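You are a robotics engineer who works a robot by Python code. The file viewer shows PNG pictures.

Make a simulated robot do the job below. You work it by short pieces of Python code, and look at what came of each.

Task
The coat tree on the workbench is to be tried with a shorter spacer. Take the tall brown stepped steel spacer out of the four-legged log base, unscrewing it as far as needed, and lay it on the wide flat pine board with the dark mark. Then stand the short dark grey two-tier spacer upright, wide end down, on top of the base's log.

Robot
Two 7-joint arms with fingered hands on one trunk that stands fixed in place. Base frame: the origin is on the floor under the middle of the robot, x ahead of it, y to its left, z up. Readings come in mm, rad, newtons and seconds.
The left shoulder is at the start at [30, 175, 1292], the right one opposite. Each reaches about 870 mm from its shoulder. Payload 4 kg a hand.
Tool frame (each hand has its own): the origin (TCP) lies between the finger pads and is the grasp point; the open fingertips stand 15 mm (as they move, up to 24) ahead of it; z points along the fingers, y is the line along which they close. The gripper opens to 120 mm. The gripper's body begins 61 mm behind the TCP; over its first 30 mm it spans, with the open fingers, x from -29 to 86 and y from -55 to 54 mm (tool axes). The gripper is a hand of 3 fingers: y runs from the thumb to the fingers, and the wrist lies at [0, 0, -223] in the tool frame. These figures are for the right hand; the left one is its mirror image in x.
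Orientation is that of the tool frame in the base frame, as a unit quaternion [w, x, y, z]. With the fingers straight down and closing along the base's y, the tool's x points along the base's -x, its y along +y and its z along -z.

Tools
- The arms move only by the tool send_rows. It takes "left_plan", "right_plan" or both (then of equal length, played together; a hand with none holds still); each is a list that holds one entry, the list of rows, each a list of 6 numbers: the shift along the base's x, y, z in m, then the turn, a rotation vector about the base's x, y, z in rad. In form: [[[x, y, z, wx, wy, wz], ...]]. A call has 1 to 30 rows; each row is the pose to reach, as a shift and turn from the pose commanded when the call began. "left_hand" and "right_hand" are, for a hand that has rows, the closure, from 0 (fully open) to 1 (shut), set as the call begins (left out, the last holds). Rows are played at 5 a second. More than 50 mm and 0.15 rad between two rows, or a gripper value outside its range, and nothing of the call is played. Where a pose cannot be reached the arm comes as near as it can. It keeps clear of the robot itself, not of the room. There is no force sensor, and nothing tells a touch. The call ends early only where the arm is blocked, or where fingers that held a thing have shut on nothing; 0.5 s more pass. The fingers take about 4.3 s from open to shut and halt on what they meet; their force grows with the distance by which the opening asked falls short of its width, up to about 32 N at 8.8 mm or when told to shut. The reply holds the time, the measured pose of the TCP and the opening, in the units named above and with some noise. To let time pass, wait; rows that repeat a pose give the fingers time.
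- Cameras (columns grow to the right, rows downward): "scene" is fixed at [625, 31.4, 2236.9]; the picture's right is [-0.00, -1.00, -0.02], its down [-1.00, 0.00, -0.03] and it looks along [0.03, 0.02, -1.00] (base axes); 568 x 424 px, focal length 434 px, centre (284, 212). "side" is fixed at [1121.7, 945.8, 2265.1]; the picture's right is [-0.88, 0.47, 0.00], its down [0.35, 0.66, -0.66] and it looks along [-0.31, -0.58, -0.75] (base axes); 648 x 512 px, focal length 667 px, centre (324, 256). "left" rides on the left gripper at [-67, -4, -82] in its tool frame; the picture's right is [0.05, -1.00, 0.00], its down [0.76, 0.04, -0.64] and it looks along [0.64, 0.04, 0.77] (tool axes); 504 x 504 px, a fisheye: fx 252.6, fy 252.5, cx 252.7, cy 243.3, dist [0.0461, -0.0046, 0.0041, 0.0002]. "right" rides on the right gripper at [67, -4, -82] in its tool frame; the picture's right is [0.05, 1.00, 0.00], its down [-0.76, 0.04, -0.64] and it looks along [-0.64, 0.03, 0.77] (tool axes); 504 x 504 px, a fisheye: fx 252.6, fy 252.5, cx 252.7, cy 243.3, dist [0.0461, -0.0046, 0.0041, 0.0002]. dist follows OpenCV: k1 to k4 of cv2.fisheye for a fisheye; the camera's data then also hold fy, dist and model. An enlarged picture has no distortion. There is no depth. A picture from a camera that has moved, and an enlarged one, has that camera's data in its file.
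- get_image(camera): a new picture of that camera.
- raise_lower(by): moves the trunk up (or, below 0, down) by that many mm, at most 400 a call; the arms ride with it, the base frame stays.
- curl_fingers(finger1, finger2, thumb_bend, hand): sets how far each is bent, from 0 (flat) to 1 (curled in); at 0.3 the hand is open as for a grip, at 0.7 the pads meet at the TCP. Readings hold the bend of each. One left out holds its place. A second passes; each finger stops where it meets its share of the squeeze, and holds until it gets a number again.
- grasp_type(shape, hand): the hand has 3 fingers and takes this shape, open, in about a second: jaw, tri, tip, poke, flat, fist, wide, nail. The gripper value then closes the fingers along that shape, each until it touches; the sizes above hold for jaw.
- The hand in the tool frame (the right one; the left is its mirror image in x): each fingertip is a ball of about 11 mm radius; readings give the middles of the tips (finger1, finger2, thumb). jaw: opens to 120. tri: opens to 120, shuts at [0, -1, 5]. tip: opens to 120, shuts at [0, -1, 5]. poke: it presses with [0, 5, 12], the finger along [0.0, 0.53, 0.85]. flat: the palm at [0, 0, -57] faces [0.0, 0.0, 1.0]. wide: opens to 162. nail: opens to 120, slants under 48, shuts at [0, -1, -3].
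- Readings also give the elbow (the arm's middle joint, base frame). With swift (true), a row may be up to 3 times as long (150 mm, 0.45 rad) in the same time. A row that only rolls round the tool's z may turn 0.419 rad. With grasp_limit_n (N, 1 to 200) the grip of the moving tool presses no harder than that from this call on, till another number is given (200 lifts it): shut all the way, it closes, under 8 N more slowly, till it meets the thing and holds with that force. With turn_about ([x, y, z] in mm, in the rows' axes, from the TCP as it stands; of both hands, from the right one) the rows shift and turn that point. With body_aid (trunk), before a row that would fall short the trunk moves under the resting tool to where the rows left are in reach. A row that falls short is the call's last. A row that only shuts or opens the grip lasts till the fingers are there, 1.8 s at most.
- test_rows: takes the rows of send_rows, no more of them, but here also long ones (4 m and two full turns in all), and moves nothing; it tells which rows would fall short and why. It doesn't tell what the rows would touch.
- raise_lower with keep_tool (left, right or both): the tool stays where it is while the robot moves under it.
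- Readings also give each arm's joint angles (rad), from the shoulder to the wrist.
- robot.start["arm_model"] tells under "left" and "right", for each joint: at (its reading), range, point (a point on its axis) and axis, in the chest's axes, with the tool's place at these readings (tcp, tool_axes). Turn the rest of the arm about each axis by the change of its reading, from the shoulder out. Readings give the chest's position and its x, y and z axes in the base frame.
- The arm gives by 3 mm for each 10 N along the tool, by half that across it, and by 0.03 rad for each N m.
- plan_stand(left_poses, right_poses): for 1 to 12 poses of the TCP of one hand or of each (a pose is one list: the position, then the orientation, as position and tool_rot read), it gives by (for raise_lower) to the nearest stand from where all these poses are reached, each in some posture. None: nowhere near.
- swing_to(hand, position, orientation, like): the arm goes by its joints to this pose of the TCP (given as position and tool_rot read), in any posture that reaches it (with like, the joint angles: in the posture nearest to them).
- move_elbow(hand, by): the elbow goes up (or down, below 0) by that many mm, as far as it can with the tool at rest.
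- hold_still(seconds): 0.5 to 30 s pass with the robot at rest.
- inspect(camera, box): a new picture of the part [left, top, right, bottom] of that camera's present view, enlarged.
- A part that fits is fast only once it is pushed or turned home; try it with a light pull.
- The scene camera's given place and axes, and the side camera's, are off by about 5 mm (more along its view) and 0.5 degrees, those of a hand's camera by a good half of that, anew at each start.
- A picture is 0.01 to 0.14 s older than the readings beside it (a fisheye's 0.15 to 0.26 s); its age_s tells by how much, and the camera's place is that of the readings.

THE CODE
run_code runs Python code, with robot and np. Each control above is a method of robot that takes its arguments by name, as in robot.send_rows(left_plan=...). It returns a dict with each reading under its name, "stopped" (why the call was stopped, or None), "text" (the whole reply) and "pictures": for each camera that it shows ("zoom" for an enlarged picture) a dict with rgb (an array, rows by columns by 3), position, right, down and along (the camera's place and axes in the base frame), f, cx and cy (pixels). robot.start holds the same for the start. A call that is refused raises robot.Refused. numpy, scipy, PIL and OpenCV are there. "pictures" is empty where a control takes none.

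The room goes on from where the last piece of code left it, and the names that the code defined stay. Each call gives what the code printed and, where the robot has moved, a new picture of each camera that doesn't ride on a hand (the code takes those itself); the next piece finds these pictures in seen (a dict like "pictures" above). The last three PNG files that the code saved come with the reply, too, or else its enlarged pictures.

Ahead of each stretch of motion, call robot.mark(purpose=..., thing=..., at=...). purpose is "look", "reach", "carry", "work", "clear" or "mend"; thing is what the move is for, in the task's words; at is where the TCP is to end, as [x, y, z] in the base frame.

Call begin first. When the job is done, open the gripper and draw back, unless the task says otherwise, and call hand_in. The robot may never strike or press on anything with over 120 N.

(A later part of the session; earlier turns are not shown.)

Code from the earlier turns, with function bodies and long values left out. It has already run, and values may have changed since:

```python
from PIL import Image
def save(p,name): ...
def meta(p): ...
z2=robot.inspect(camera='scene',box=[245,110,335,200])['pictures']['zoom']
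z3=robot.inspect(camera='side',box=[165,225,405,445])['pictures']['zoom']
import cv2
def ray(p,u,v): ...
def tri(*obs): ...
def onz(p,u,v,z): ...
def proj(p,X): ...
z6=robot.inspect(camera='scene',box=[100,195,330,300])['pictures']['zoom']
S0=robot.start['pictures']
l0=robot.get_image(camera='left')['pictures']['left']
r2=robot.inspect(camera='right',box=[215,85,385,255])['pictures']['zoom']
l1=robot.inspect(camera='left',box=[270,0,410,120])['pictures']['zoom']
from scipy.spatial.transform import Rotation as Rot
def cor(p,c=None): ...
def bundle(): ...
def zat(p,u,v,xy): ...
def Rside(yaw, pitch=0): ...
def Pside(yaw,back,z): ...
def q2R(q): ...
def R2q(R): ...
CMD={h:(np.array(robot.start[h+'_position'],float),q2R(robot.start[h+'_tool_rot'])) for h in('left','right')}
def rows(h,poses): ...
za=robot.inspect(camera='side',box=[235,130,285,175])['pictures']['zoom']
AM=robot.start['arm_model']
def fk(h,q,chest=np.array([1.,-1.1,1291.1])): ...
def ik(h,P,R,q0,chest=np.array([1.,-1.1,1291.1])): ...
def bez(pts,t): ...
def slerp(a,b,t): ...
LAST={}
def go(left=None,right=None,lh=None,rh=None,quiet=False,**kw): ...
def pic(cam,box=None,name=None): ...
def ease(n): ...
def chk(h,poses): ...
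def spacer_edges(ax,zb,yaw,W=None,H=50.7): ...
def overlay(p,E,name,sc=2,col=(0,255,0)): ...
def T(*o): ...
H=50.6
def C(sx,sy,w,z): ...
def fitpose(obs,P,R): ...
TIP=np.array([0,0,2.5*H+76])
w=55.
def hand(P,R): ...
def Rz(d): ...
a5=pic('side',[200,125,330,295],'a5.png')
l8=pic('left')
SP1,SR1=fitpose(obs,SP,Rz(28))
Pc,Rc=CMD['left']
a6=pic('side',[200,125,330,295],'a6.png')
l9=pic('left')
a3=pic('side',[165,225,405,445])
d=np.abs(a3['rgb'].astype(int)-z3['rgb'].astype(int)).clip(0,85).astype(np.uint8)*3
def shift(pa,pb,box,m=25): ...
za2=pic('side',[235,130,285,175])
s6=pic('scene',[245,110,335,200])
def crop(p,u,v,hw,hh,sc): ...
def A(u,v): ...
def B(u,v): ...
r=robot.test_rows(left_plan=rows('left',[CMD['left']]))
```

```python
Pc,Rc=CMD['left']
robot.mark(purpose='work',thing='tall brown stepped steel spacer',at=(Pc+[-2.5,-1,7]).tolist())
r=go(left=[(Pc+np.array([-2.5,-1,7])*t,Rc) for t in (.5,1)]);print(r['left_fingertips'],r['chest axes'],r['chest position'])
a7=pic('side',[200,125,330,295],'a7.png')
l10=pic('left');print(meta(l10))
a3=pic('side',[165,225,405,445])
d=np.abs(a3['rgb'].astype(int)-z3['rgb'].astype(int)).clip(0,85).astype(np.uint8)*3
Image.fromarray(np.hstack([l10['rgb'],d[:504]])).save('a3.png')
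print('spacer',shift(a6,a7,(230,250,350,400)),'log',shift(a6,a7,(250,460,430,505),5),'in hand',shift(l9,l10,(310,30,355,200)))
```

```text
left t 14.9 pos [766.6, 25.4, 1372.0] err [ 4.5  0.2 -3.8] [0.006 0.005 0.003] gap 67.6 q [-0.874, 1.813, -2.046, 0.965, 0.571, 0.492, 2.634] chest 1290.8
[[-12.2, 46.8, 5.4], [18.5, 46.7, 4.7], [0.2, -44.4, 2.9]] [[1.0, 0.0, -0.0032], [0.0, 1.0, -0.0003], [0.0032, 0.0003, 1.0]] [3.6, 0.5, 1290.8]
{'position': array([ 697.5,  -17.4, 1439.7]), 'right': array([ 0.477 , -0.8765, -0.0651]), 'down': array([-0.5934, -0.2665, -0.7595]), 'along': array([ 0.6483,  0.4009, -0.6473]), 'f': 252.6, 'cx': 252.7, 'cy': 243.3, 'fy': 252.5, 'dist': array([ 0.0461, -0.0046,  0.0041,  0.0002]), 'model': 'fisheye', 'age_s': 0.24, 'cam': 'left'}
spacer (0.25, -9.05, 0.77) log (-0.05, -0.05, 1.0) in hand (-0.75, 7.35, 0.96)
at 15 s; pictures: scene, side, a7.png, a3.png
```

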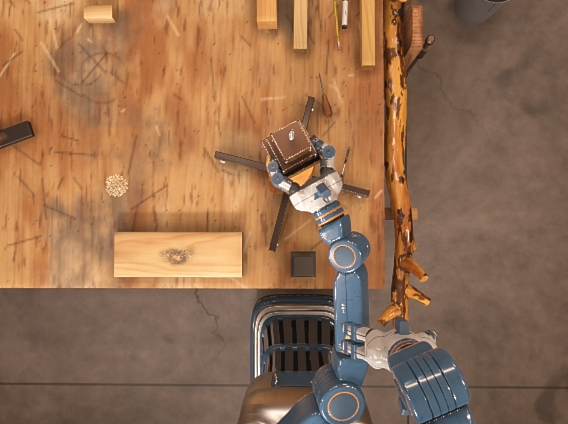

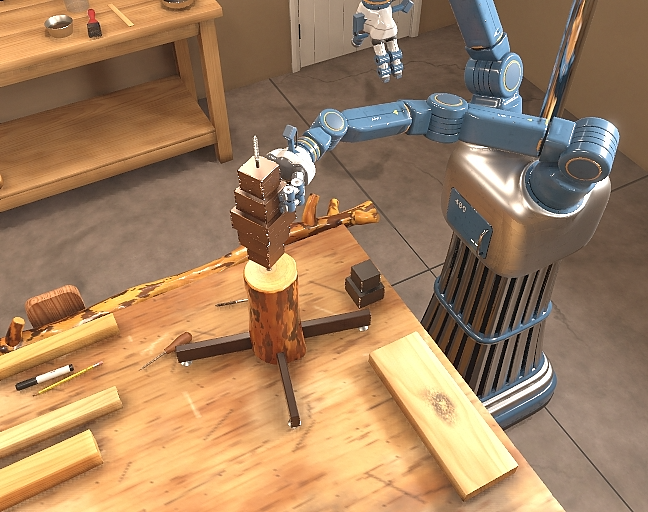

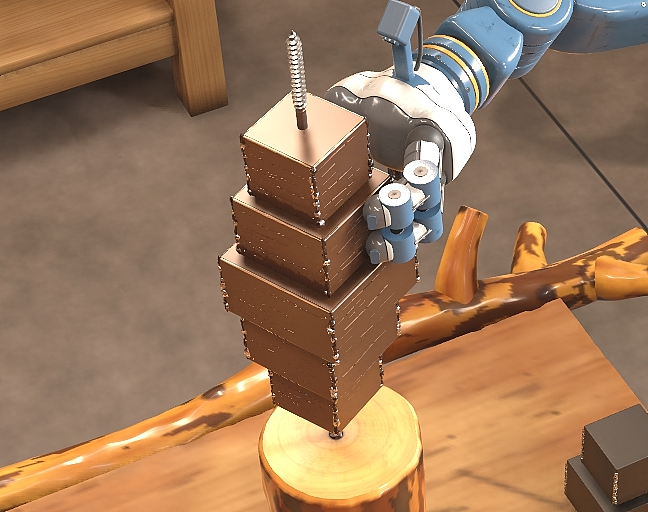

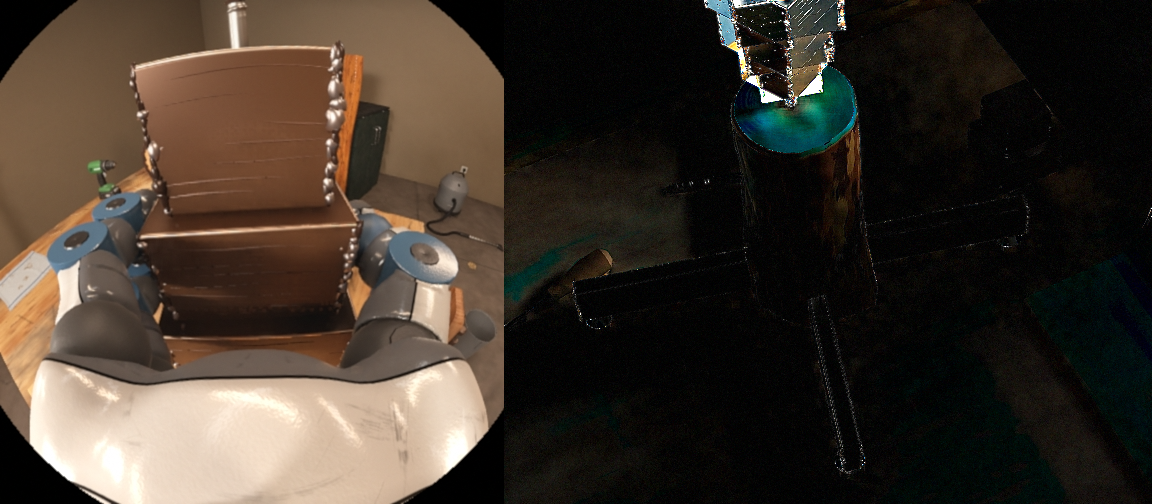

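```python
la=pic('left',[120,20,380,280])
r=robot.hold_still(seconds=1.0);print(r['text']);LAST.update(r)
lb=pic('left',[120,20,380,280],'lb.png')
print('in hand',shift(la,lb,(380,60,460,380)),shift(la,lb,(40,100,140,400)))
a8=pic('side',[200,125,330,295]);print('spacer',shift(a7,a8,(230,250,350,400)))
a9=pic('side',[255,165,325,230],'a9.png')
s7=pic('scene',[255,115,345,205],'s7.png')
```

```text
t: 15.9
left_position: [766.1, 25.2, 1372.4]
left_tool_rot: [0.683, -0.171, 0.688, 0.177]
left_finger_gap: 67.6
left_shape: jaw
left_bend: [0.46, 0.46, 0.48]
left_fingertips: [[-12.2, 46.8, 5.4], [18.5, 46.7, 4.7], [0.2, -44.4, 2.9]]
left_joint angles: [-0.874, 1.813, -2.046, 0.965, 0.571, 0.492, 2.634]
left_elbow: [263.8, -62.6, 1312.5]
right_position: [430.4, -133.2, 1480.9]
right_tool_rot: [-0.002, 0.0, 1.0, 0.0]
right_finger_gap: 119.9
right_shape: jaw
right_bend: [0.3, 0.3, 0.3]
right_fingertips: [[15.3, 69.8, 4.7], [-15.3, 69.6, 4.8], [0.0, -71.0, 3.5]]
right_joint angles: [-0.297, 0.307, 0.187, 1.166, -0.377, 1.826, -1.159]
right_elbow: [156.0, -236.6, 1595.6]
trunk travel left (down, up): [-353.0, 187.0]
chest position: [3.2, 0.4, 1290.9]
chest axes: [[1.0, 0.0, -0.0029], [0.0, 1.0, -0.0003], [0.0029, 0.0003, 1.0]]
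in hand (-0.25, 2.25, 0.99) (0.85, 1.45, 0.98)
spacer (-0.05, -3.05, 0.9)
at 16 s; pictures: scene, side, lb.png, a9.png, s7.png
```

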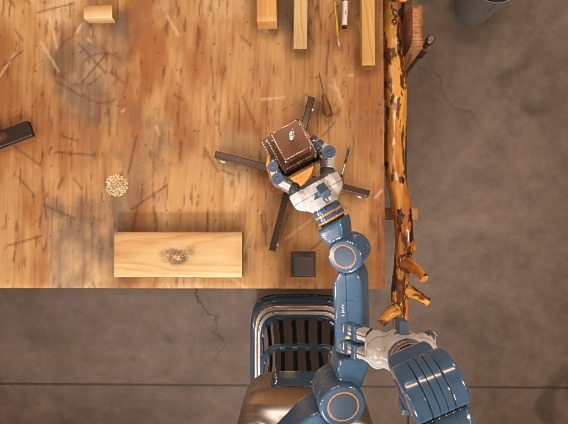

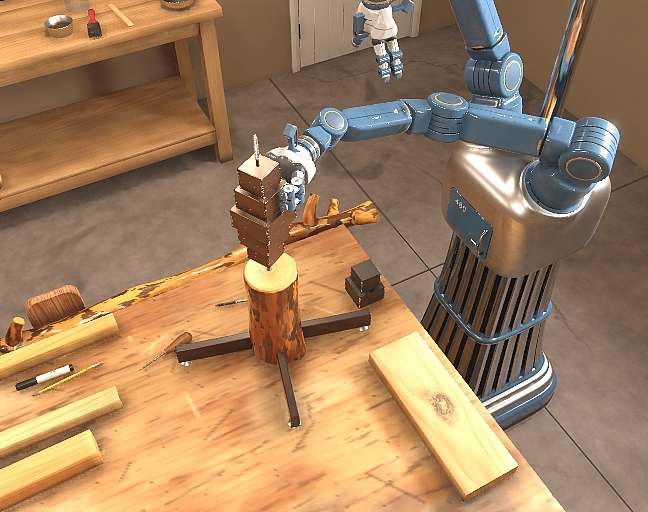

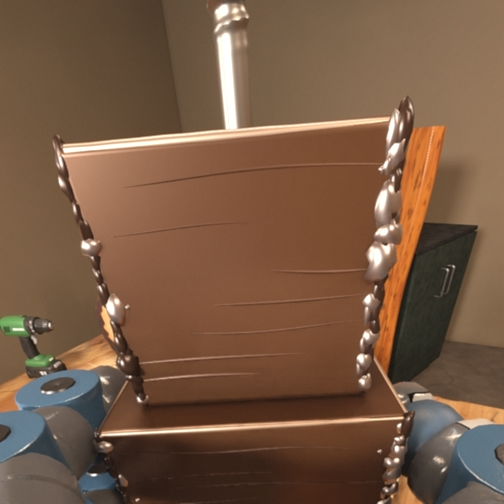

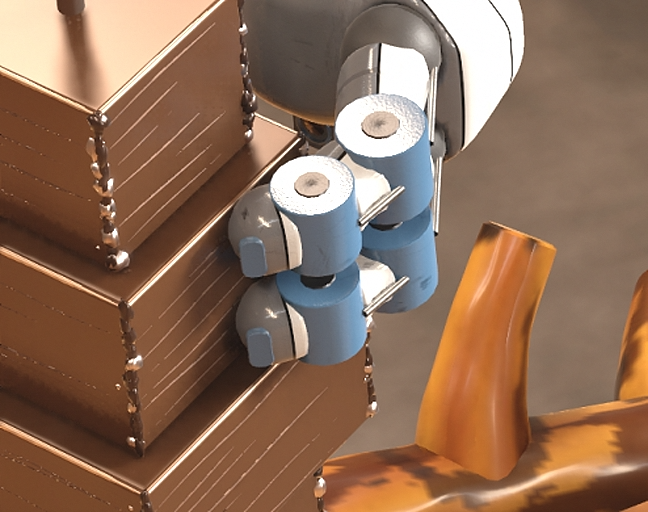

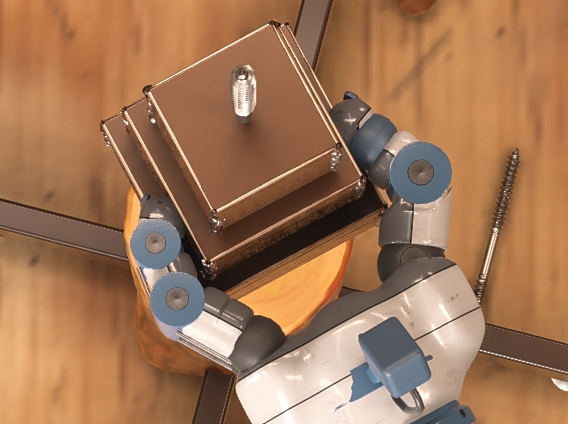

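```python
Pc,Rc=CMD['left']
seq=[(Pc+[0,0,48*t],Rc) for t in ease(7)]
print(robot.test_rows(left_plan=rows('left',seq))['text'])
robot.mark(purpose='work',thing='tall brown stepped steel spacer',at=seq[-1][0].tolist())
r=go(left=seq);print(r['left_fingertips'],r['chest axes'],r['chest position'],r['left_elbow'])
a10=pic('side',[195,110,335,290],'a10.png')
s8=pic('scene',[245,105,335,195],'s8.png')
l11=pic('left');print(meta(l11))
a3=pic('side',[165,225,405,445])
d=np.abs(a3['rgb'].astype(int)-z3['rgb'].astype(int)).clip(0,85).astype(np.uint8)*3
Image.fromarray(np.hstack([l11['rgb'],d[:504]])).save('a3.png')
```

```text
every row is in reach
left fingertips at the last pose, as now bent (base frame): [[744.0, 69.0, 1436.0], [743.0, 69.0, 1405.0], [785.0, -12.0, 1424.0]]
left t 18.5 pos [761.7, 25.0, 1424.1] err [-0.4 -0.2  0.3] [-0.004  0.007 -0.002] gap 67.6 q [-0.883, 1.703, -2.032, 0.909, 0.553, 0.532, 2.559] chest 1291.0
[[-10.0, 47.0, 4.5], [21.1, 45.8, 4.6], [0.2, -44.4, 2.9]] [[1.0, 0.0, -0.0024], [0.0, 1.0, 0.0], [0.0024, 0.0, 1.0]] [4.8, -0.3, 1291.0] [268.1, -56.5, 1343.6]
{'position': array([ 693.6,  -17.1, 1492.3]), 'right': array([ 0.4733, -0.8791, -0.0573]), 'down': array([-0.5942, -0.2705, -0.7575]), 'along': array([ 0.6503,  0.3925, -0.6503]), 'f': 252.6, 'cx': 252.7, 'cy': 243.3, 'fy': 252.5, 'dist': array([ 0.0461, -0.0046,  0.0041,  0.0002]), 'model': 'fisheye', 'age_s': 0.242, 'cam': 'left'}
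at 18 s; pictures: scene, side, a10.png, s8.png, a3.png
```

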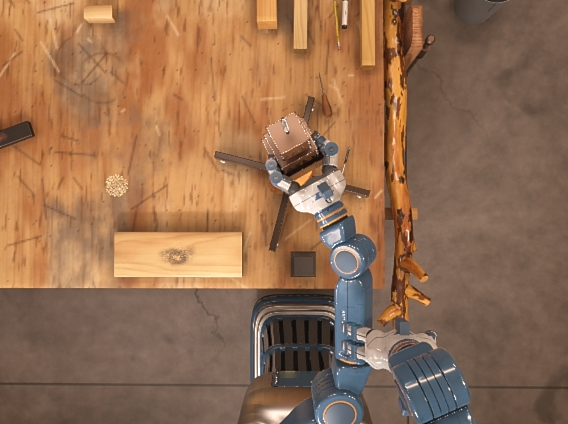

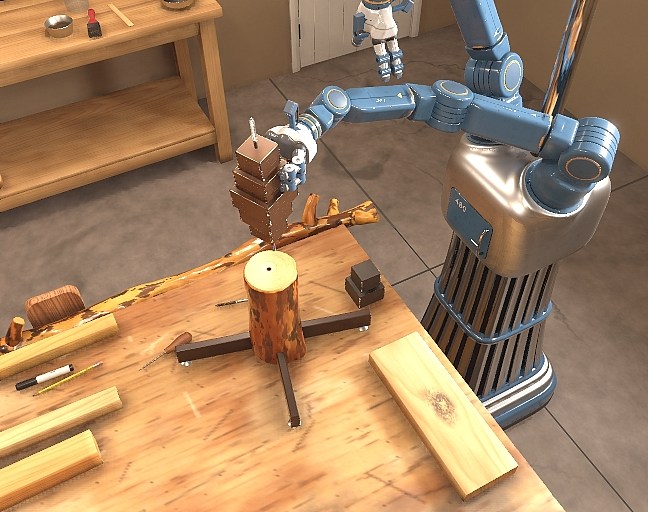

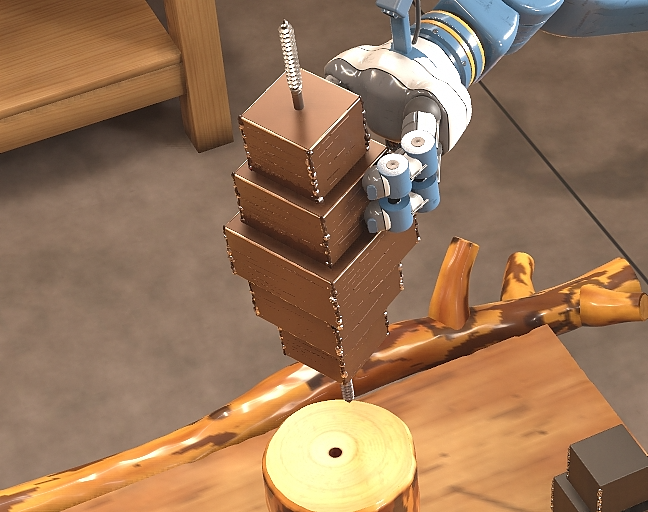

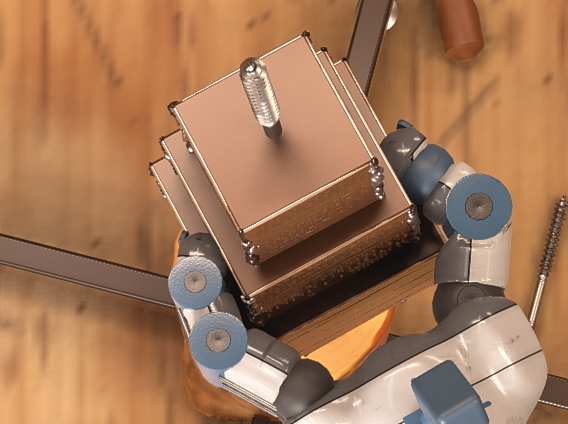

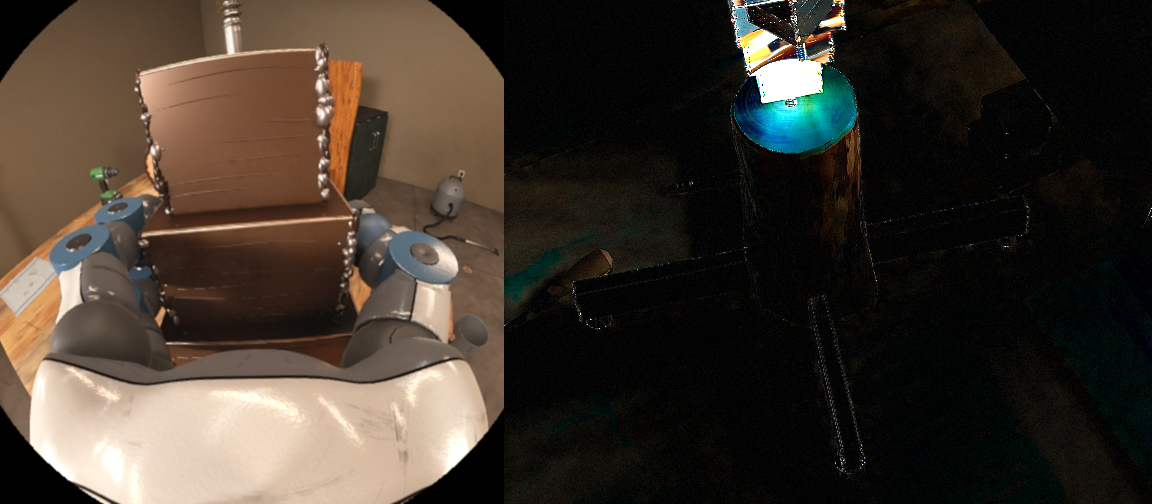

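```python
obs=[(TIP,a10,284,20),(TIP,s8,251,66),(C(1,-1,w,2.5*H),a10,239,118),(C(1,-1,w,2.5*H),s8,306,35),(C(-1,-1,w,2.5*H),s8,375,160),(C(-1,1,w,2.5*H),a10,360,97),(C(-1,1,w,2.5*H),s8,243,234),(C(1,1,w,2.5*H),a10,307,151),(C(1,1,w,2.5*H),s8,173,107),(C(1,1,w,-2.5*H),a10,345,384),(C(1,-1,92,.5*H),a10,224,227),(C(1,1,92,.5*H),a10,333,283),(C(1,1,92,.5*H),s8,152,165)]
SP2,SR2=fitpose(obs,SP1+[0,0,58],Rz(28));print(SP2,SR2.as_euler('ZYX',degrees=True))
for L in (50,55,60,65,70,76): print(L,proj(cor(a10),SP2+SR2.apply([0,0,-2.5*H-L])).round(1),(SP2+SR2.apply([0,0,-2.5*H-L])).round())
Pm,Rm=np.array(LAST['left_position']),q2R(LAST['left_tool_rot'])
for f in LAST['left_fingertips']: print('tip in spacer',SR2.inv().apply(Pm+Rm.apply(f)-SP2).round(1))
a11=pic('side',[245,140,325,220],'a11.png')
a12=pic('side',[245,215,305,275],'a12.png')
```

```text
rms 1.01
[ 771.47148637   28.03454413 1363.04561394] [28.03075159  6.8488281  -2.43404259]
50 [346.4 382.2] [ 756.   12. 1188.]
55 [347. 386.] [ 756.   11. 1183.]
60 [347.6 389.7] [ 756.   11. 1178.]
65 [348.2 393.4] [ 755.   10. 1173.]
70 [348.9 397.1] [ 755.   10. 1168.]
76 [349.6 401.5] [ 754.    9. 1162.]
tip in spacer [-14.1  45.9  72. ]
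tip in spacer [-10.7  46.1  41. ]
tip in spacer [-14.1 -45.   57.6]
at 18 s; pictures: a11.png, a12.png
```

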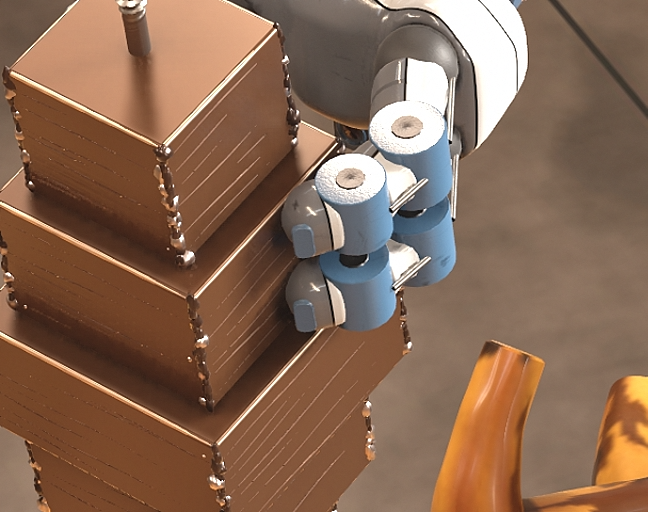

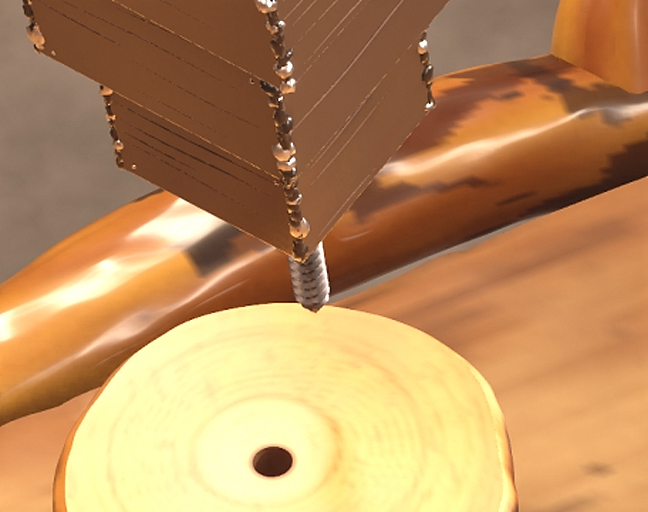

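```python
Pc,Rc=CMD['left']
# spacer pose in the tool frame
OP=Rm.inv().apply(SP2-Pm);OR=Rm.inv()*SR2
def sp(P,R,X): return np.array(P)+R.apply(OP+OR.apply(X))
LT=np.array([0,0,-2.5*H-76]);ZB=885.
def at_tip(tip,R): return np.array(tip)-R.apply(OP+OR.apply(LT))
YB=88
Rh=Rside(YB,7);Ph=at_tip([533,220,ZB+25],Rh);print(Ph)
def smooth(n): t=np.linspace(0,1,n+1)[1:];return .15*t+.85*(3*t*t-2*t**3)
y1=28.
carry=[]
for t in smooth(24):
    R=slerp(Rc*Rside(y1).inv(),Rot.identity(),min(1,4*t))*Rside(y1+(YB-y1)*t**1.5,7*min(1,4*t))
    carry.append((bez([Pc,Pc+[-120,150,5],[Ph[0],Ph[1]+10,1330],Ph],t),R))
print(chk('left',carry))
arc=[(at_tip([533,220,ZB],Rside(YB,p)),Rside(YB,p)) for p in (7,20,35,50,63)]+[(np.array([528,475,947.]),Rside(YB,83))]
print(robot.test_rows(left_plan=rows('left',carry+arc))['text'])
q=np.array(LAST['left_joint angles'])
for P,R in carry[1::2]+arc:
    q,e=ik('left',P,R,q);print(P.round(),sp(P,R,LT).round(),q.round(2),round(e,1),fk('left',q)[2][3].round())
b1=pic('side',[360,322,440,382],'b1.png');b2=pic('side',[445,445,525,510],'b2.png')
```

```text
[ 523.2423708   263.11697528 1168.76752546]
[27.685  0.072]
left hand would fall short: row 22, 23, 24, 25 (row 22: joint 2, 7 at its end (1 is at the shoulder); short by 14.0 mm and 0.035 rad; another posture of the arm reaches the last pose; with body_aid the robot looks for a place from which the rows are in reach)
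left fingertips at the last pose, as now bent (base frame): [[481.0, 487.0, 943.0], [481.0, 455.0, 940.0], [571.0, 474.0, 944.0]]
[ 752.   38. 1424.] [ 743.   22. 1162.] [-0.92  1.7  -1.99  1.01  0.56  0.47  2.51] 0.0 [ 257.  -65. 1349.]
[ 731.   64. 1423.] [ 716.   43. 1161.] [-1.    1.66 -1.91  1.19  0.57  0.39  2.41] 0.0 [ 238.  -79. 1363.]
[ 701.   97. 1418.] [ 680.   70. 1157.] [-1.08  1.62 -1.84  1.37  0.56  0.33  2.34] 0.0 [ 217.  -89. 1382.]
[ 667.  134. 1406.] [ 640.  100. 1147.] [-1.15  1.59 -1.81  1.54  0.55  0.29  2.3 ] 0.0 [ 200.  -96. 1393.]
[ 632.  171. 1386.] [ 607.  134. 1128.] [-1.18  1.64 -1.82  1.69  0.56  0.27  2.32] 0.0 [ 189. -107. 1380.]
[ 598.  204. 1359.] [ 578.  164. 1100.] [-1.18  1.73 -1.84  1.8   0.57  0.31  2.38] 0.0 [ 187. -116. 1351.]
[ 569.  230. 1324.] [ 555.  188. 1065.] [-1.16  1.85 -1.85  1.86  0.59  0.4   2.48] 0.0 [ 190. -120. 1310.]
[ 547.  249. 1285.] [ 539.  205. 1026.] [-1.12  1.98 -1.86  1.85  0.58  0.54  2.6 ] 0.0 [ 197. -116. 1266.]
[ 533.  259. 1246.] [532. 215. 987.] [-1.07  2.06 -1.84  1.79  0.52  0.69  2.77] 0.0 [ 204. -107. 1237.]
[ 526.  263. 1210.] [530. 219. 951.] [-1.02  2.06 -1.77  1.69  0.39  0.81  2.97] 0.0 [ 215.  -99. 1231.]
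[ 524.  264. 1183.] [531. 220. 924.] [-0.97  2.06 -1.77  1.61  0.39  0.93  3.  ] 12.3 [ 228.  -89. 1228.]
[ 523.  263. 1169.] [533. 220. 910.] [-0.94  2.06 -1.78  1.56  0.4   0.99  3.  ] 20.8 [ 235.  -83. 1226.]
[ 523.  263. 1144.] [533. 220. 885.] [-0.93  2.06 -1.74  1.55  0.41  0.98  3.  ] 33.3 [ 236.  -82. 1224.]
[ 525.  320. 1128.] [533. 220. 885.] [-0.83  1.97 -1.69  1.59  0.51  0.83  2.97] 0.0 [ 264.  -61. 1243.]
[ 527.  380. 1093.] [533. 220. 885.] [-0.68  1.73 -1.57  1.61  0.6   0.66  2.77] 0.0 [ 309.  -12. 1303.]
[ 529.  428. 1045.] [533. 220. 885.] [-0.46  1.51 -1.4   1.53  0.67  0.58  2.56] 0.0 [ 344.   70. 1345.]
[530. 459. 994.] [533. 220. 885.] [-0.23  1.39 -1.24  1.39  0.72  0.6   2.39] 0.0 [ 359.  151. 1351.]
[528. 475. 947.] [530. 213. 926.] [ 0.08  1.33 -1.05  1.12  0.8   0.84  2.2 ] 0.0 [ 354.  250. 1331.]
at 18 s; pictures: scene, side, b1.png, b2.png
```

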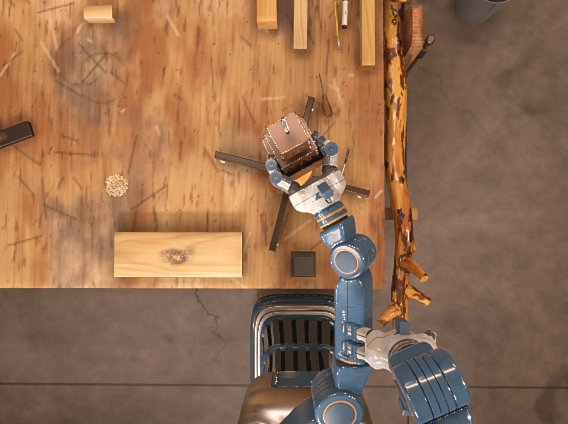

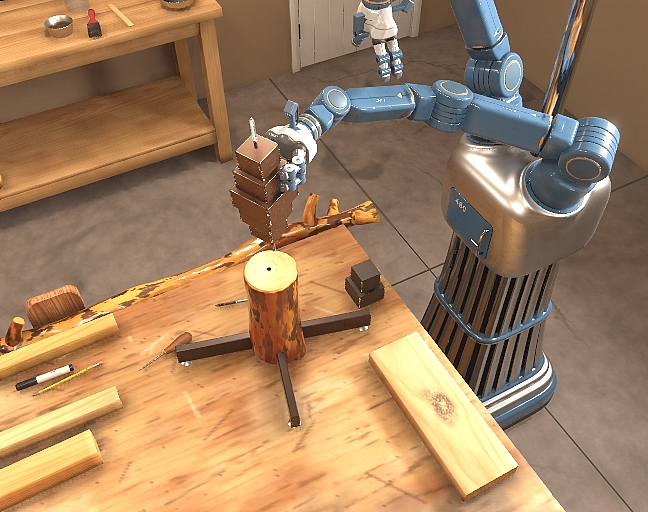

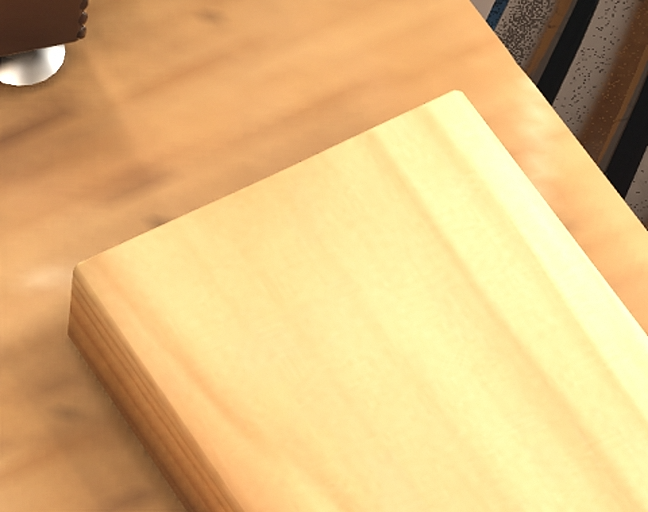

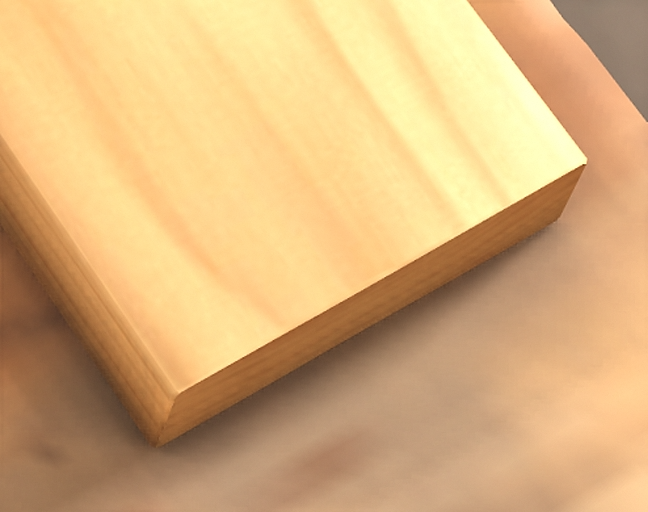

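```python
print(T((b1,76,263),(z6,351,174),(r2,385,263),(l1,101,241)),T((b1,460,89),(z6,351,284),(r2,430,120),(l1,91,415)))
print(T((b2,177,394),(z6,36,174),(l0,136,49)),T((b2,587,160),(z6,35,285),(l0,144,100)))
YL=50
Rh=Rside(YL,7);Ph=at_tip([530,222,ZB+25],Rh);print(Ph)
carry=[]
for t in smooth(22):
    R=slerp(Rc*Rside(y1).inv(),Rot.identity(),min(1,4*t))*Rside(y1+(YL-y1)*t**2,7*min(1,4*t))
    carry.append((bez([Pc,Pc+[-120,150,5],[Ph[0],Ph[1]+10,1330],Ph],t),R))
print(chk('left',carry))
arc=[(at_tip([530,222,ZB],Rside(y,p)),Rside(y,p)) for y,p in ((50,7),(58,13),(66,20),(80,35),(88,50),(89,63))]+[(np.array([528,475,947.]),Rside(YB,83))]
print(robot.test_rows(left_plan=rows('left',carry+arc))['text'])
q=np.array(LAST['left_joint angles'])
for P,R in carry[1::2]+arc:
    q,e=ik('left',P,R,q);print(P.round(),sp(P,R,LT).round(),q.round(2),round(e,1),fk('left',q)[2][3].round())
```

```text
(array([599.7, 190.5, 885.9]), [0.3, 0.3, 0.1, 0.4]) (array([459.6, 189.1, 880.2]), [0.8, 2.1, 1.6, 0.6])
(array([599.5, 590.3, 882.7]), [0.2, 2.1, 2.1]) (array([461. , 591.1, 885.1]), [1.0, 1.1, 0.3])
[ 548.85634388  261.98403658 1168.76752546]
[28.757  0.033]
every row is in reach
left fingertips at the last pose, as now bent (base frame): [[481.0, 487.0, 943.0], [481.0, 455.0, 940.0], [571.0, 474.0, 944.0]]
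[ 750.   40. 1424.] [ 741.   23. 1162.] [-0.93  1.69 -1.98  1.03  0.56  0.46  2.49] 0.0 [ 255.  -67. 1351.]
[ 727.   69. 1422.] [ 710.   48. 1161.] [-1.03  1.63 -1.86  1.25  0.56  0.32  2.37] 0.0 [ 231.  -81. 1374.]
[ 695.  107. 1415.] [ 669.   80. 1155.] [-1.13  1.52 -1.74  1.47  0.52  0.18  2.26] 0.0 [ 205.  -86. 1410.]
[ 660.  148. 1400.] [ 629.  117. 1141.] [-1.19  1.43 -1.67  1.69  0.48  0.03  2.2 ] 0.0 [ 185.  -83. 1440.]
[ 626.  186. 1375.] [ 596.  154. 1116.] [-1.23  1.39 -1.63  1.88  0.46 -0.11  2.2 ] 0.0 [ 174.  -83. 1450.]
[ 596.  219. 1340.] [ 568.  185. 1082.] [-1.23  1.41 -1.59  2.02  0.48 -0.22  2.23] 0.0 [ 175.  -87. 1443.]
[ 574.  242. 1299.] [ 547.  207. 1041.] [-1.2   1.49 -1.55  2.11  0.54 -0.28  2.28] 0.0 [ 184.  -96. 1417.]
[ 559.  256. 1256.] [535. 219. 997.] [-1.17  1.62 -1.5   2.14  0.64 -0.27  2.33] 0.0 [ 192. -107. 1375.]
[ 552.  262. 1216.] [530. 223. 957.] [-1.15  1.77 -1.48  2.12  0.76 -0.2   2.37] 0.0 [ 195. -116. 1322.]
[ 549.  263. 1185.] [529. 223. 926.] [-1.15  1.93 -1.49  2.07  0.85 -0.09  2.43] 0.0 [ 190. -120. 1271.]
[ 549.  262. 1169.] [530. 222. 910.] [-1.15  2.02 -1.5   2.04  0.89 -0.01  2.46] 0.0 [ 186. -119. 1242.]
[ 549.  262. 1144.] [530. 222. 885.] [-1.11  1.92 -1.37  2.02  1.57 -0.19  1.75] 0.2 [ 199. -114. 1270.]
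[ 557.  287. 1138.] [530. 222. 885.] [-0.95  1.59 -1.22  1.9   1.83 -0.4   1.27] 0.1 [ 251.  -68. 1360.]
[ 560.  318. 1128.] [530. 222. 885.] [-0.79  1.39 -1.1   1.8   1.99 -0.52  0.99] 0.0 [ 285.  -11. 1405.]
[ 547.  381. 1093.] [530. 222. 885.] [-0.49  1.16 -0.9   1.64  2.2  -0.63  0.67] 0.0 [ 321.   98. 1439.]
[ 526.  430. 1045.] [530. 222. 885.] [-0.2   1.04 -0.72  1.54  2.35 -0.61  0.46] 0.0 [ 331.  190. 1439.]
[523. 461. 994.] [530. 222. 885.] [ 0.1   1.02 -0.5   1.41  2.47 -0.58  0.2 ] 0.0 [ 327.  268. 1415.]
[528. 475. 947.] [530. 213. 926.] [ 0.48  1.08 -0.13  1.12  2.71 -0.75 -0.27] 0.0 [ 304.  355. 1360.]
at 18 s; pictures: scene, side
```

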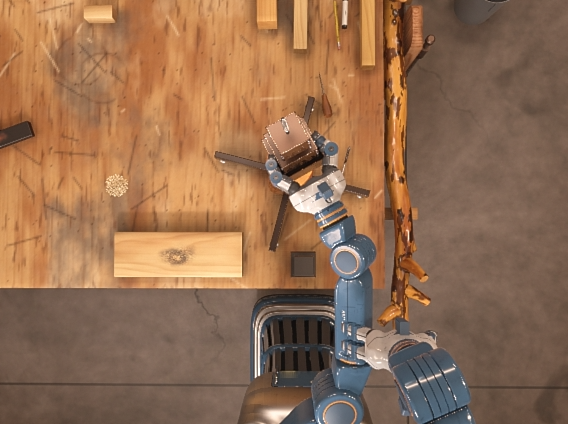

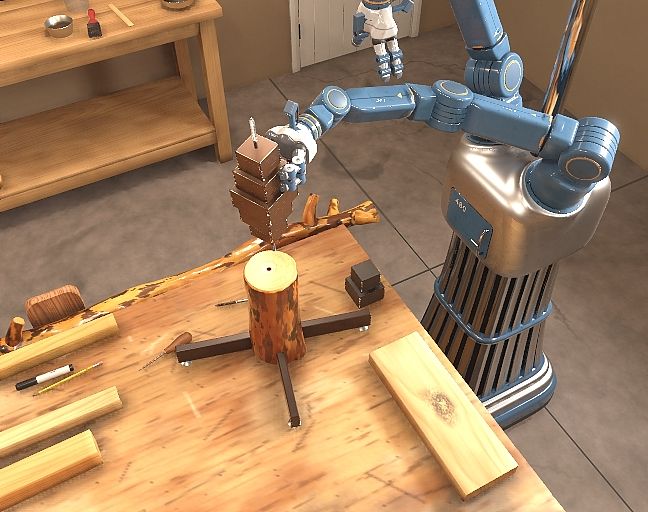

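```python
ZB=883.5
robot.mark(purpose='carry',thing='tall brown stepped steel spacer',at=[528,475,945])
r=go(left=carry);print(r['left_fingertips'],r['chest axes'],r['chest position'],r['left_elbow'])
Pm,Rm=np.array(LAST['left_position']),q2R(LAST['left_tool_rot'])
def around(cam,X,hw,hh=None,name=None):
    hh=hh or hw;u,v=proj(cor(S0[cam]),X);W,Hh=S0[cam]['rgb'].shape[1::-1]
    return pic(cam,[max(0,u-hw),max(0,v-hh),min(W,u+hw),min(Hh,v+hh)],name)
a13=around('side',sp(Pm,Rm,[0,0,-10]),100,90,'a13.png')
s9=around('scene',sp(Pm,Rm,[0,0,30]),55,45,'s9.png')
l12=pic('left',name='l12.png')
for X in (TIP,LT): print(proj(cor(a13),sp(Pm,Rm,X)),proj(cor(s9),sp(Pm,Rm,X)))
```

```text
left t 20.1 pos [713.8, 87.1, 1416.0] err [ 164.9 -174.9  247.2] [ 0.028 -0.038 -0.37 ] gap 67.6 q [-1.087, 1.588, -1.805, 1.374, 0.583, 0.255, 2.285] chest 1291.9
STOPPED t: 20.1
left_position: [713.8, 87.1, 1416.0]
left_tool_rot: [0.659, -0.183, 0.71, 0.168]
left_finger_gap: 67.6
left_shape: jaw
left_bend: [0.46, 0.47, 0.49]
left_fingertips: [[-7.4, 47.1, 4.7], [21.1, 45.8, 4.6], [0.5, -42.9, 2.6]]
left_joint angles: [-1.087, 1.588, -1.805, 1.374, 0.583, 0.255, 2.285]
left_elbow: [214.8, -87.8, 1391.1]
right_position: [432.2, -134.7, 1480.1]
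right_tool_rot: [-0.002, 0.0, 1.0, 0.0]
right_finger_gap: 119.9
right_shape: jaw
right_bend: [0.3, 0.3, 0.3]
right_fingertips: [[15.3, 69.8, 4.7], [-15.3, 69.6, 4.8], [0.0, -71.0, 3.5]]
right_joint angles: [-0.297, 0.307, 0.187, 1.166, -0.379, 1.824, -1.159]
right_elbow: [156.0, -236.6, 1595.6]
left joints allow a turn about the tool's z of: [0.349, -1.047]
trunk travel left (down, up): [-353.0, 187.0]
chest position: [3.3, -1.5, 1291.9]
chest axes: [[1.0, 0.0, -0.004], [0.0, 1.0, 0.0008], [0.004, -0.0008, 1.0]]
stopped in row 7 (left hand): the arm was blocked (arm near the other arm); the commanded pose is now the measured one
[[-7.4, 47.1, 4.7], [21.1, 45.8, 4.6], [0.5, -42.9, 2.6]] [[1.0, 0.0, -0.004], [0.0, 1.0, 0.0008], [0.004, -0.0008, 1.0]] [3.3, -1.5, 1291.9] [214.8, -87.8, 1391.1]
[292.63680851  49.00638504] [183.36113594  82.77103379]
[347.82317673 398.26924783] [372.42803932 319.54969227]
at 20 s; pictures: scene, side, a13.png, s9.png, l12.png
```

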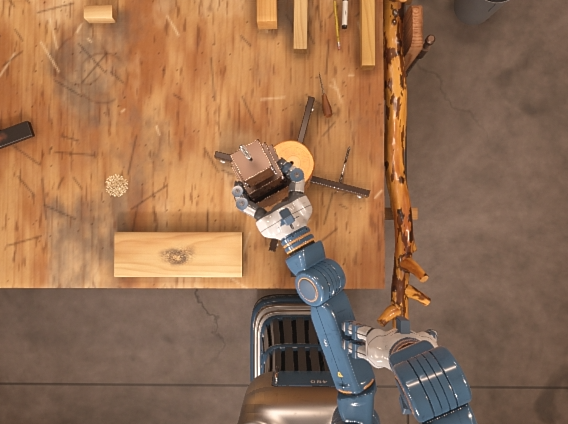

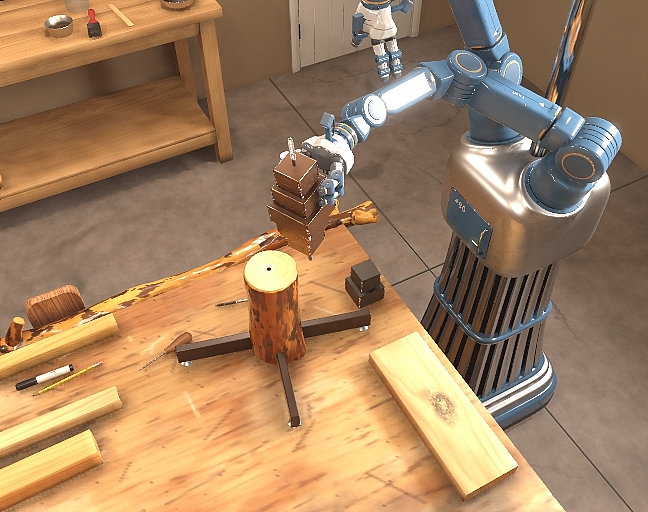

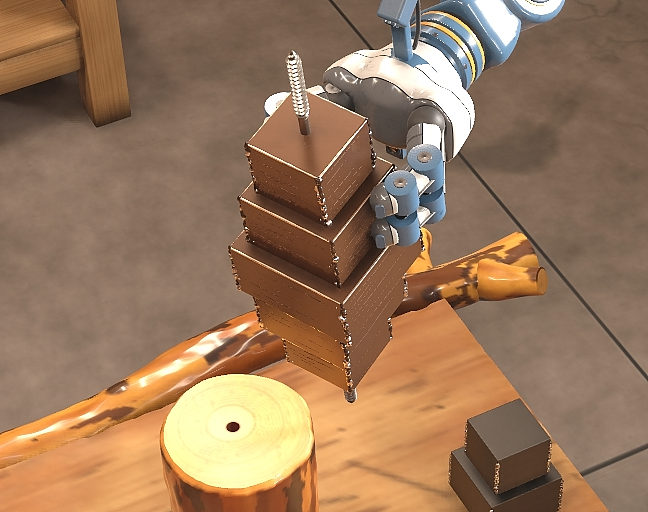

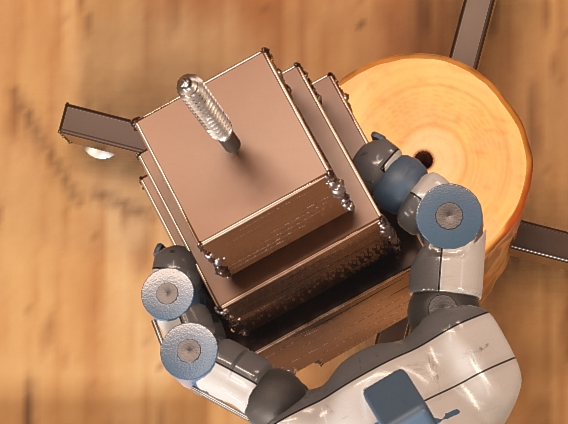

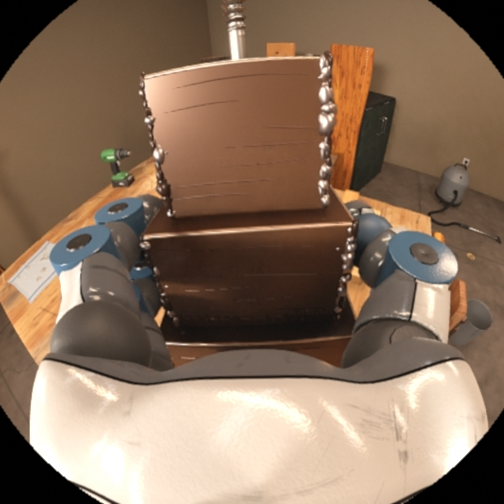

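```python
CMD['left']=(Pm.copy(),Rm)
Pc,Rc=CMD['left'];print((Rc*Rside(0).inv()).as_euler('ZYX',degrees=True))
def segd(a,b,c,d):
    s=np.linspace(0,1,25)[:,None];A=a+(b-a)*s;B=c+(d-c)*s
    return np.linalg.norm(A[:,None]-B[None],axis=2).min()
def sim(h,poses,q,sub=2,chest=np.array([3.,-1,1291.5])):
    P0,R0=CMD[h];out=[]
    for P,R in poses:
        n=max(sub,int((R*R0.inv()).magnitude()/.03),int(np.linalg.norm(P-P0)/12))
        for t in np.linspace(0,1,n+1)[1:]:
            Pt,Rt=P0+(P-P0)*t,slerp(R0,R,t)
            for it in range(3):
                p,r,pts=fk(h,q,chest);e=np.r_[(Pt-p)/300,(Rt*r.inv()).as_rotvec()]
                J=np.zeros((6,7));Rr=Rot.identity()
                for i in range(7):
                    a=Rr.apply(AM[h]['axis'][i]);J[:,i]=np.r_[np.cross(a,p-pts[i])/300,a];Rr=Rr*Rot.from_rotvec(np.array(AM[h]['axis'][i])*(q[i]-AM[h]['at'][i]))
                q=q+J.T@np.linalg.solve(J@J.T+1e-5*np.eye(6),e)
        P0,R0=P,R;out.append((q.copy(),fk(h,q,chest)[2]))
    return out
def mk(YL,ymid,n=20):
    Rh=Rside(YL,7);Ph=at_tip([530,222,ZB+25],Rh);e=Rc*Rside(28,7).inv()
    c=[(bez([Pc,Pc+[-60,110,-10],[Ph[0],Ph[1]+15,1310],Ph],t),slerp(e,Rot.identity(),min(1,3*t))*Rside(float(bez([[28],[ymid],[ymid],[YL]],t)[0]),7)) for t in smooth(n)]
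    a=[(at_tip([530,222,ZB],Rside(y,p)),Rside(y,p)) for y,p in [(YL+(89-YL)*f,p) for f,p in((0,7),(.2,18),(.45,30),(.7,42),(.9,53),(1,63))]]+[(np.array([528,475,947.]),Rside(89,83))]
    return c,a
for YL,ym in ((50,28),(28,28),(10,10),(20,0)):
    c,a=mk(YL,ym);o=sim('left',c+a,np.array(LAST['left_joint angles']));print('---',YL,ym)
    for (P,R),(q,pts) in list(zip(c+a,o))[3:20:4]+list(zip(c+a,o))[20:]:
        print(P.round(),q.round(2),pts[3].round(),round(segd(pts[3],pts[5],np.array([30,-120,1141]),np.array([30,-175,1292]))))
```

```text
[28.75508657  4.30564326 -0.15133017]
--- 50 28
[ 691.  125. 1409.] [-1.14  1.49 -1.7   1.55  0.56  0.09  2.19] [ 204.  -83. 1420.] 235
[ 639.  191. 1374.] [-1.2   1.3  -1.57  1.88  0.47 -0.2   2.11] [ 183.  -64. 1473.] 262
[ 583.  244. 1301.] [-1.17  1.34 -1.48  2.14  0.51 -0.44  2.18] [ 192.  -69. 1457.] 255
[ 553.  263. 1216.] [-1.13  1.64 -1.4   2.15  0.81 -0.36  2.23] [ 205. -104. 1361.] 201
[ 549.  262. 1167.] [-1.15  2.02 -1.49  2.05  1.12 -0.02  2.23] [ 187. -119. 1243.] 161
[ 549.  262. 1142.] [-1.15  2.11 -1.49  2.02  1.16  0.02  2.28] [ 182. -115. 1212.] 155
[ 569.  305. 1129.] [-0.96  1.96 -1.57  1.88  1.1   0.19  2.22] [ 239.  -87. 1253.] 220
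[ 573.  356. 1105.] [-0.76  1.85 -1.63  1.72  1.05  0.41  2.24] [ 289.  -41. 1276.] 286
[ 559.  403. 1071.] [-0.58  1.74 -1.62  1.59  1.03  0.58  2.26] [ 327.   15. 1293.] 347
[ 537.  438. 1033.] [-0.42  1.64 -1.56  1.51  1.06  0.69  2.25] [ 350.   68. 1305.] 396
[523. 461. 993.] [-0.27  1.57 -1.47  1.42  1.11  0.75  2.19] [ 363.  121. 1309.] 438
[528. 475. 947.] [ 0.02  1.47 -1.33  1.13  1.14  0.98  2.09] [ 364.  221. 1300.] 502
--- 28 28
[ 691.  124. 1409.] [-1.13  1.49 -1.7   1.55  0.56  0.09  2.19] [ 205.  -83. 1420.] 235
[ 643.  188. 1374.] [-1.19  1.29 -1.55  1.87  0.45 -0.22  2.11] [ 185.  -60. 1476.] 267
[ 592.  237. 1301.] [-1.14  1.24 -1.43  2.15  0.4  -0.57  2.17] [ 198.  -46. 1482.] 284
[ 566.  254. 1216.] [-1.02  1.37 -1.27  2.25  0.48 -0.8   2.27] [ 235.  -52. 1433.] 277
[ 562.  252. 1167.] [-0.96  1.48 -1.18  2.22  0.57 -0.86  2.3 ] [ 251.  -59. 1393.] 269
[ 562.  252. 1142.] [-0.93  1.54 -1.14  2.19  0.62 -0.89  2.31] [ 259.  -60. 1371.] 268
[ 592.  290. 1129.] [-0.86  1.48 -1.21  1.99  0.69 -0.46  2.17] [ 275.  -36. 1387.] 297
[ 600.  344. 1105.] [-0.74  1.57 -1.37  1.75  0.84  0.04  2.14] [ 301.  -16. 1355.] 321
[ 580.  399. 1071.] [-0.57  1.59 -1.46  1.58  0.85  0.41  2.26] [ 332.   30. 1333.] 366
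[ 546.  438. 1033.] [-0.41  1.53 -1.43  1.49  0.87  0.58  2.32] [ 352.   83. 1333.] 411
[523. 461. 993.] [-0.26  1.47 -1.35  1.42  0.92  0.66  2.28] [ 362.  136. 1334.] 452
[528. 475. 947.] [ 0.05  1.39 -1.18  1.13  0.96  0.89  2.15] [ 360.  236. 1319.] 515
--- 10 10
[ 692.  124. 1409.] [-1.15  1.34 -1.58  1.62  0.49 -0.08  2.1 ] [ 197.  -64. 1460.] 261
[ 645.  185. 1374.] [-1.13  0.97 -1.37  1.96  0.17 -0.51  2.03] [ 183.   14. 1544.] 350
[ 598.  229. 1301.] [-0.98  0.92 -1.28  2.22  0.02 -0.9   2.08] [ 211.   47. 1545.] 382
[ 573.  243. 1216.] [-0.79  1.08 -1.13  2.3   0.09 -1.2   2.13] [ 267.   44. 1492.] 379
[ 570.  241. 1167.] [-0.7   1.2  -1.03  2.27  0.18 -1.3   2.15] [ 294.   39. 1450.] 375
[ 570.  241. 1142.] [-0.66  1.27 -0.99  2.24  0.22 -1.34  2.15] [ 307.   38. 1427.] 375
[ 607.  272. 1129.] [-0.69  1.22 -1.    2.05  0.4  -0.8   2.04] [ 297.   38. 1445.] 374
[ 620.  330. 1105.] [-0.67  1.35 -1.17  1.78  0.77 -0.21  1.92] [ 309.   27. 1409.] 364
[ 596.  393. 1071.] [-0.56  1.56 -1.43  1.57  0.91  0.34  2.12] [ 333.   35. 1341.] 371
[ 552.  437. 1033.] [-0.41  1.55 -1.45  1.48  0.92  0.59  2.26] [ 352.   82. 1328.] 410
[523. 461. 993.] [-0.26  1.49 -1.38  1.42  0.97  0.68  2.25] [ 363.  132. 1328.] 449
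[528. 475. 947.] [ 0.04  1.41 -1.21  1.13  1.    0.91  2.14] [ 361.  232. 1315.] 512
--- 20 0
[ 692.  124. 1409.] [-1.15  1.25 -1.51  1.65  0.43 -0.17  2.06] [ 195.  -49. 1481.] 281
[ 644.  187. 1374.] [-1.07  0.83 -1.3   2.    0.   -0.61  2.02] [ 183.   56. 1566.] 390
[ 595.  234. 1301.] [-0.91  0.82 -1.24  2.23 -0.1  -0.97  2.03] [ 213.   82. 1558.] 413
[ 570.  249. 1216.] [-0.79  1.04 -1.08  2.3   0.17 -1.17  2.05] [ 264.   52. 1500.] 387
[ 566.  247. 1167.] [-0.75  1.19 -0.97  2.25  0.42 -1.17  2.04] [ 284.   28. 1458.] 365
[ 566.  247. 1142.] [-0.71  1.25 -0.93  2.23  0.45 -1.21  2.06] [ 296.   26. 1435.] 363
[ 600.  282. 1129.] [-0.7   1.21 -0.97  2.02  0.65 -0.73  1.88] [ 295.   36. 1448.] 373
[ 610.  338. 1105.] [-0.69  1.39 -1.21  1.77  1.19 -0.15  1.6 ] [ 308.   16. 1399.] 354
[ 587.  397. 1071.] [-0.57  1.73 -1.61  1.57  1.19  0.52  2.02] [ 329.   18. 1296.] 350
[ 549.  437. 1033.] [-0.41  1.68 -1.61  1.48  1.16  0.72  2.16] [ 350.   67. 1292.] 393
[523. 461. 993.] [-0.28  1.62 -1.54  1.42  1.19  0.8   2.16] [ 362.  115. 1294.] 430
[528. 475. 947.] [ 0.01  1.52 -1.41  1.13  1.22  1.02  2.07] [ 365.  215. 1289.] 496
at 20 s; pictures: none, as the robot has not moved
```

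```python
YL=15
c,a=mk(YL,15,n=19)
c=[CMD['left']]*3+c
Pr,Rr=CMD['right']
rt=[(bez([Pr,Pr+[0,-40,30],Pr+[0,-170,20]],t),Rr) for t in ease(9)]
rt=rt+[rt[-1]]*(len(c)-len(rt))
print(chk('left',c),chk('right',rt))
print(robot.test_rows(left_plan=rows('left',c),right_plan=rows('right',rt))['text'])
robot.mark(purpose='carry',thing='tall brown stepped steel spacer',at=[528,475,945])
r=go(left=c,right=rt);print(r['left_fingertips'],r['chest axes'],r['chest position'],r['left_elbow'])
Pm,Rm=np.array(LAST['left_position']),q2R(LAST['left_tool_rot'])
a13=around('side',sp(Pm,Rm,[0,0,-10]),100,90,'a13.png')
s9=around('scene',sp(Pm,Rm,[0,0,30]),55,45,'s9.png')
l12=pic('left',name='l12.png')
for X in (TIP,LT): print(sp(Pm,Rm,X),proj(cor(a13),sp(Pm,Rm,X)),proj(cor(s9),sp(Pm,Rm,X)))
```

```text
[26.348  0.031] [26.573  0.   ]
every row is in reach
left fingertips at the last pose, as now bent (base frame): [[561.0, 291.0, 1177.0], [557.0, 289.0, 1147.0], [582.0, 203.0, 1169.0]]
right fingertips at the last pose, as now bent (base frame): [[412.0, -234.0, 1497.0], [442.0, -234.0, 1497.0], [426.0, -376.0, 1499.0]]
left t 25.8 pos [567.7, 243.2, 1170.6] err [-0.7 -0.7  3.3] [0.    0.001 0.001] gap 67.6 q [-0.791, 1.264, -1.075, 2.274, 0.297, -1.199, 2.194] chest 1292.5
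right t 25.8 pos [426.7, -305.8, 1504.2] err [-0.1 -1.4  1.7] [-0.002  0.004 -0.002] gap 119.9 q [-0.016, 0.258, 0.077, 0.955, -0.394, 1.934, -1.62] chest 1292.5
[[-7.4, 47.1, 4.7], [21.1, 45.8, 4.6], [0.5, -42.9, 2.6]] [[1.0, 0.0, -0.0022], [0.0, 1.0, -0.0006], [0.0022, 0.0006, 1.0]] [2.2, 1.3, 1292.5] [276.5, 12.4, 1442.3]
[ 613.61056345  262.66835646 1305.78669706] [308.77654407 118.62820942] [174.14382608 148.39838946]
[529.19052963 221.32299862 911.84657563] [333.31539153 355.17142689] [387.40491547 270.81386469]
at 26 s; pictures: scene, side, a13.png, s9.png, l12.png
```

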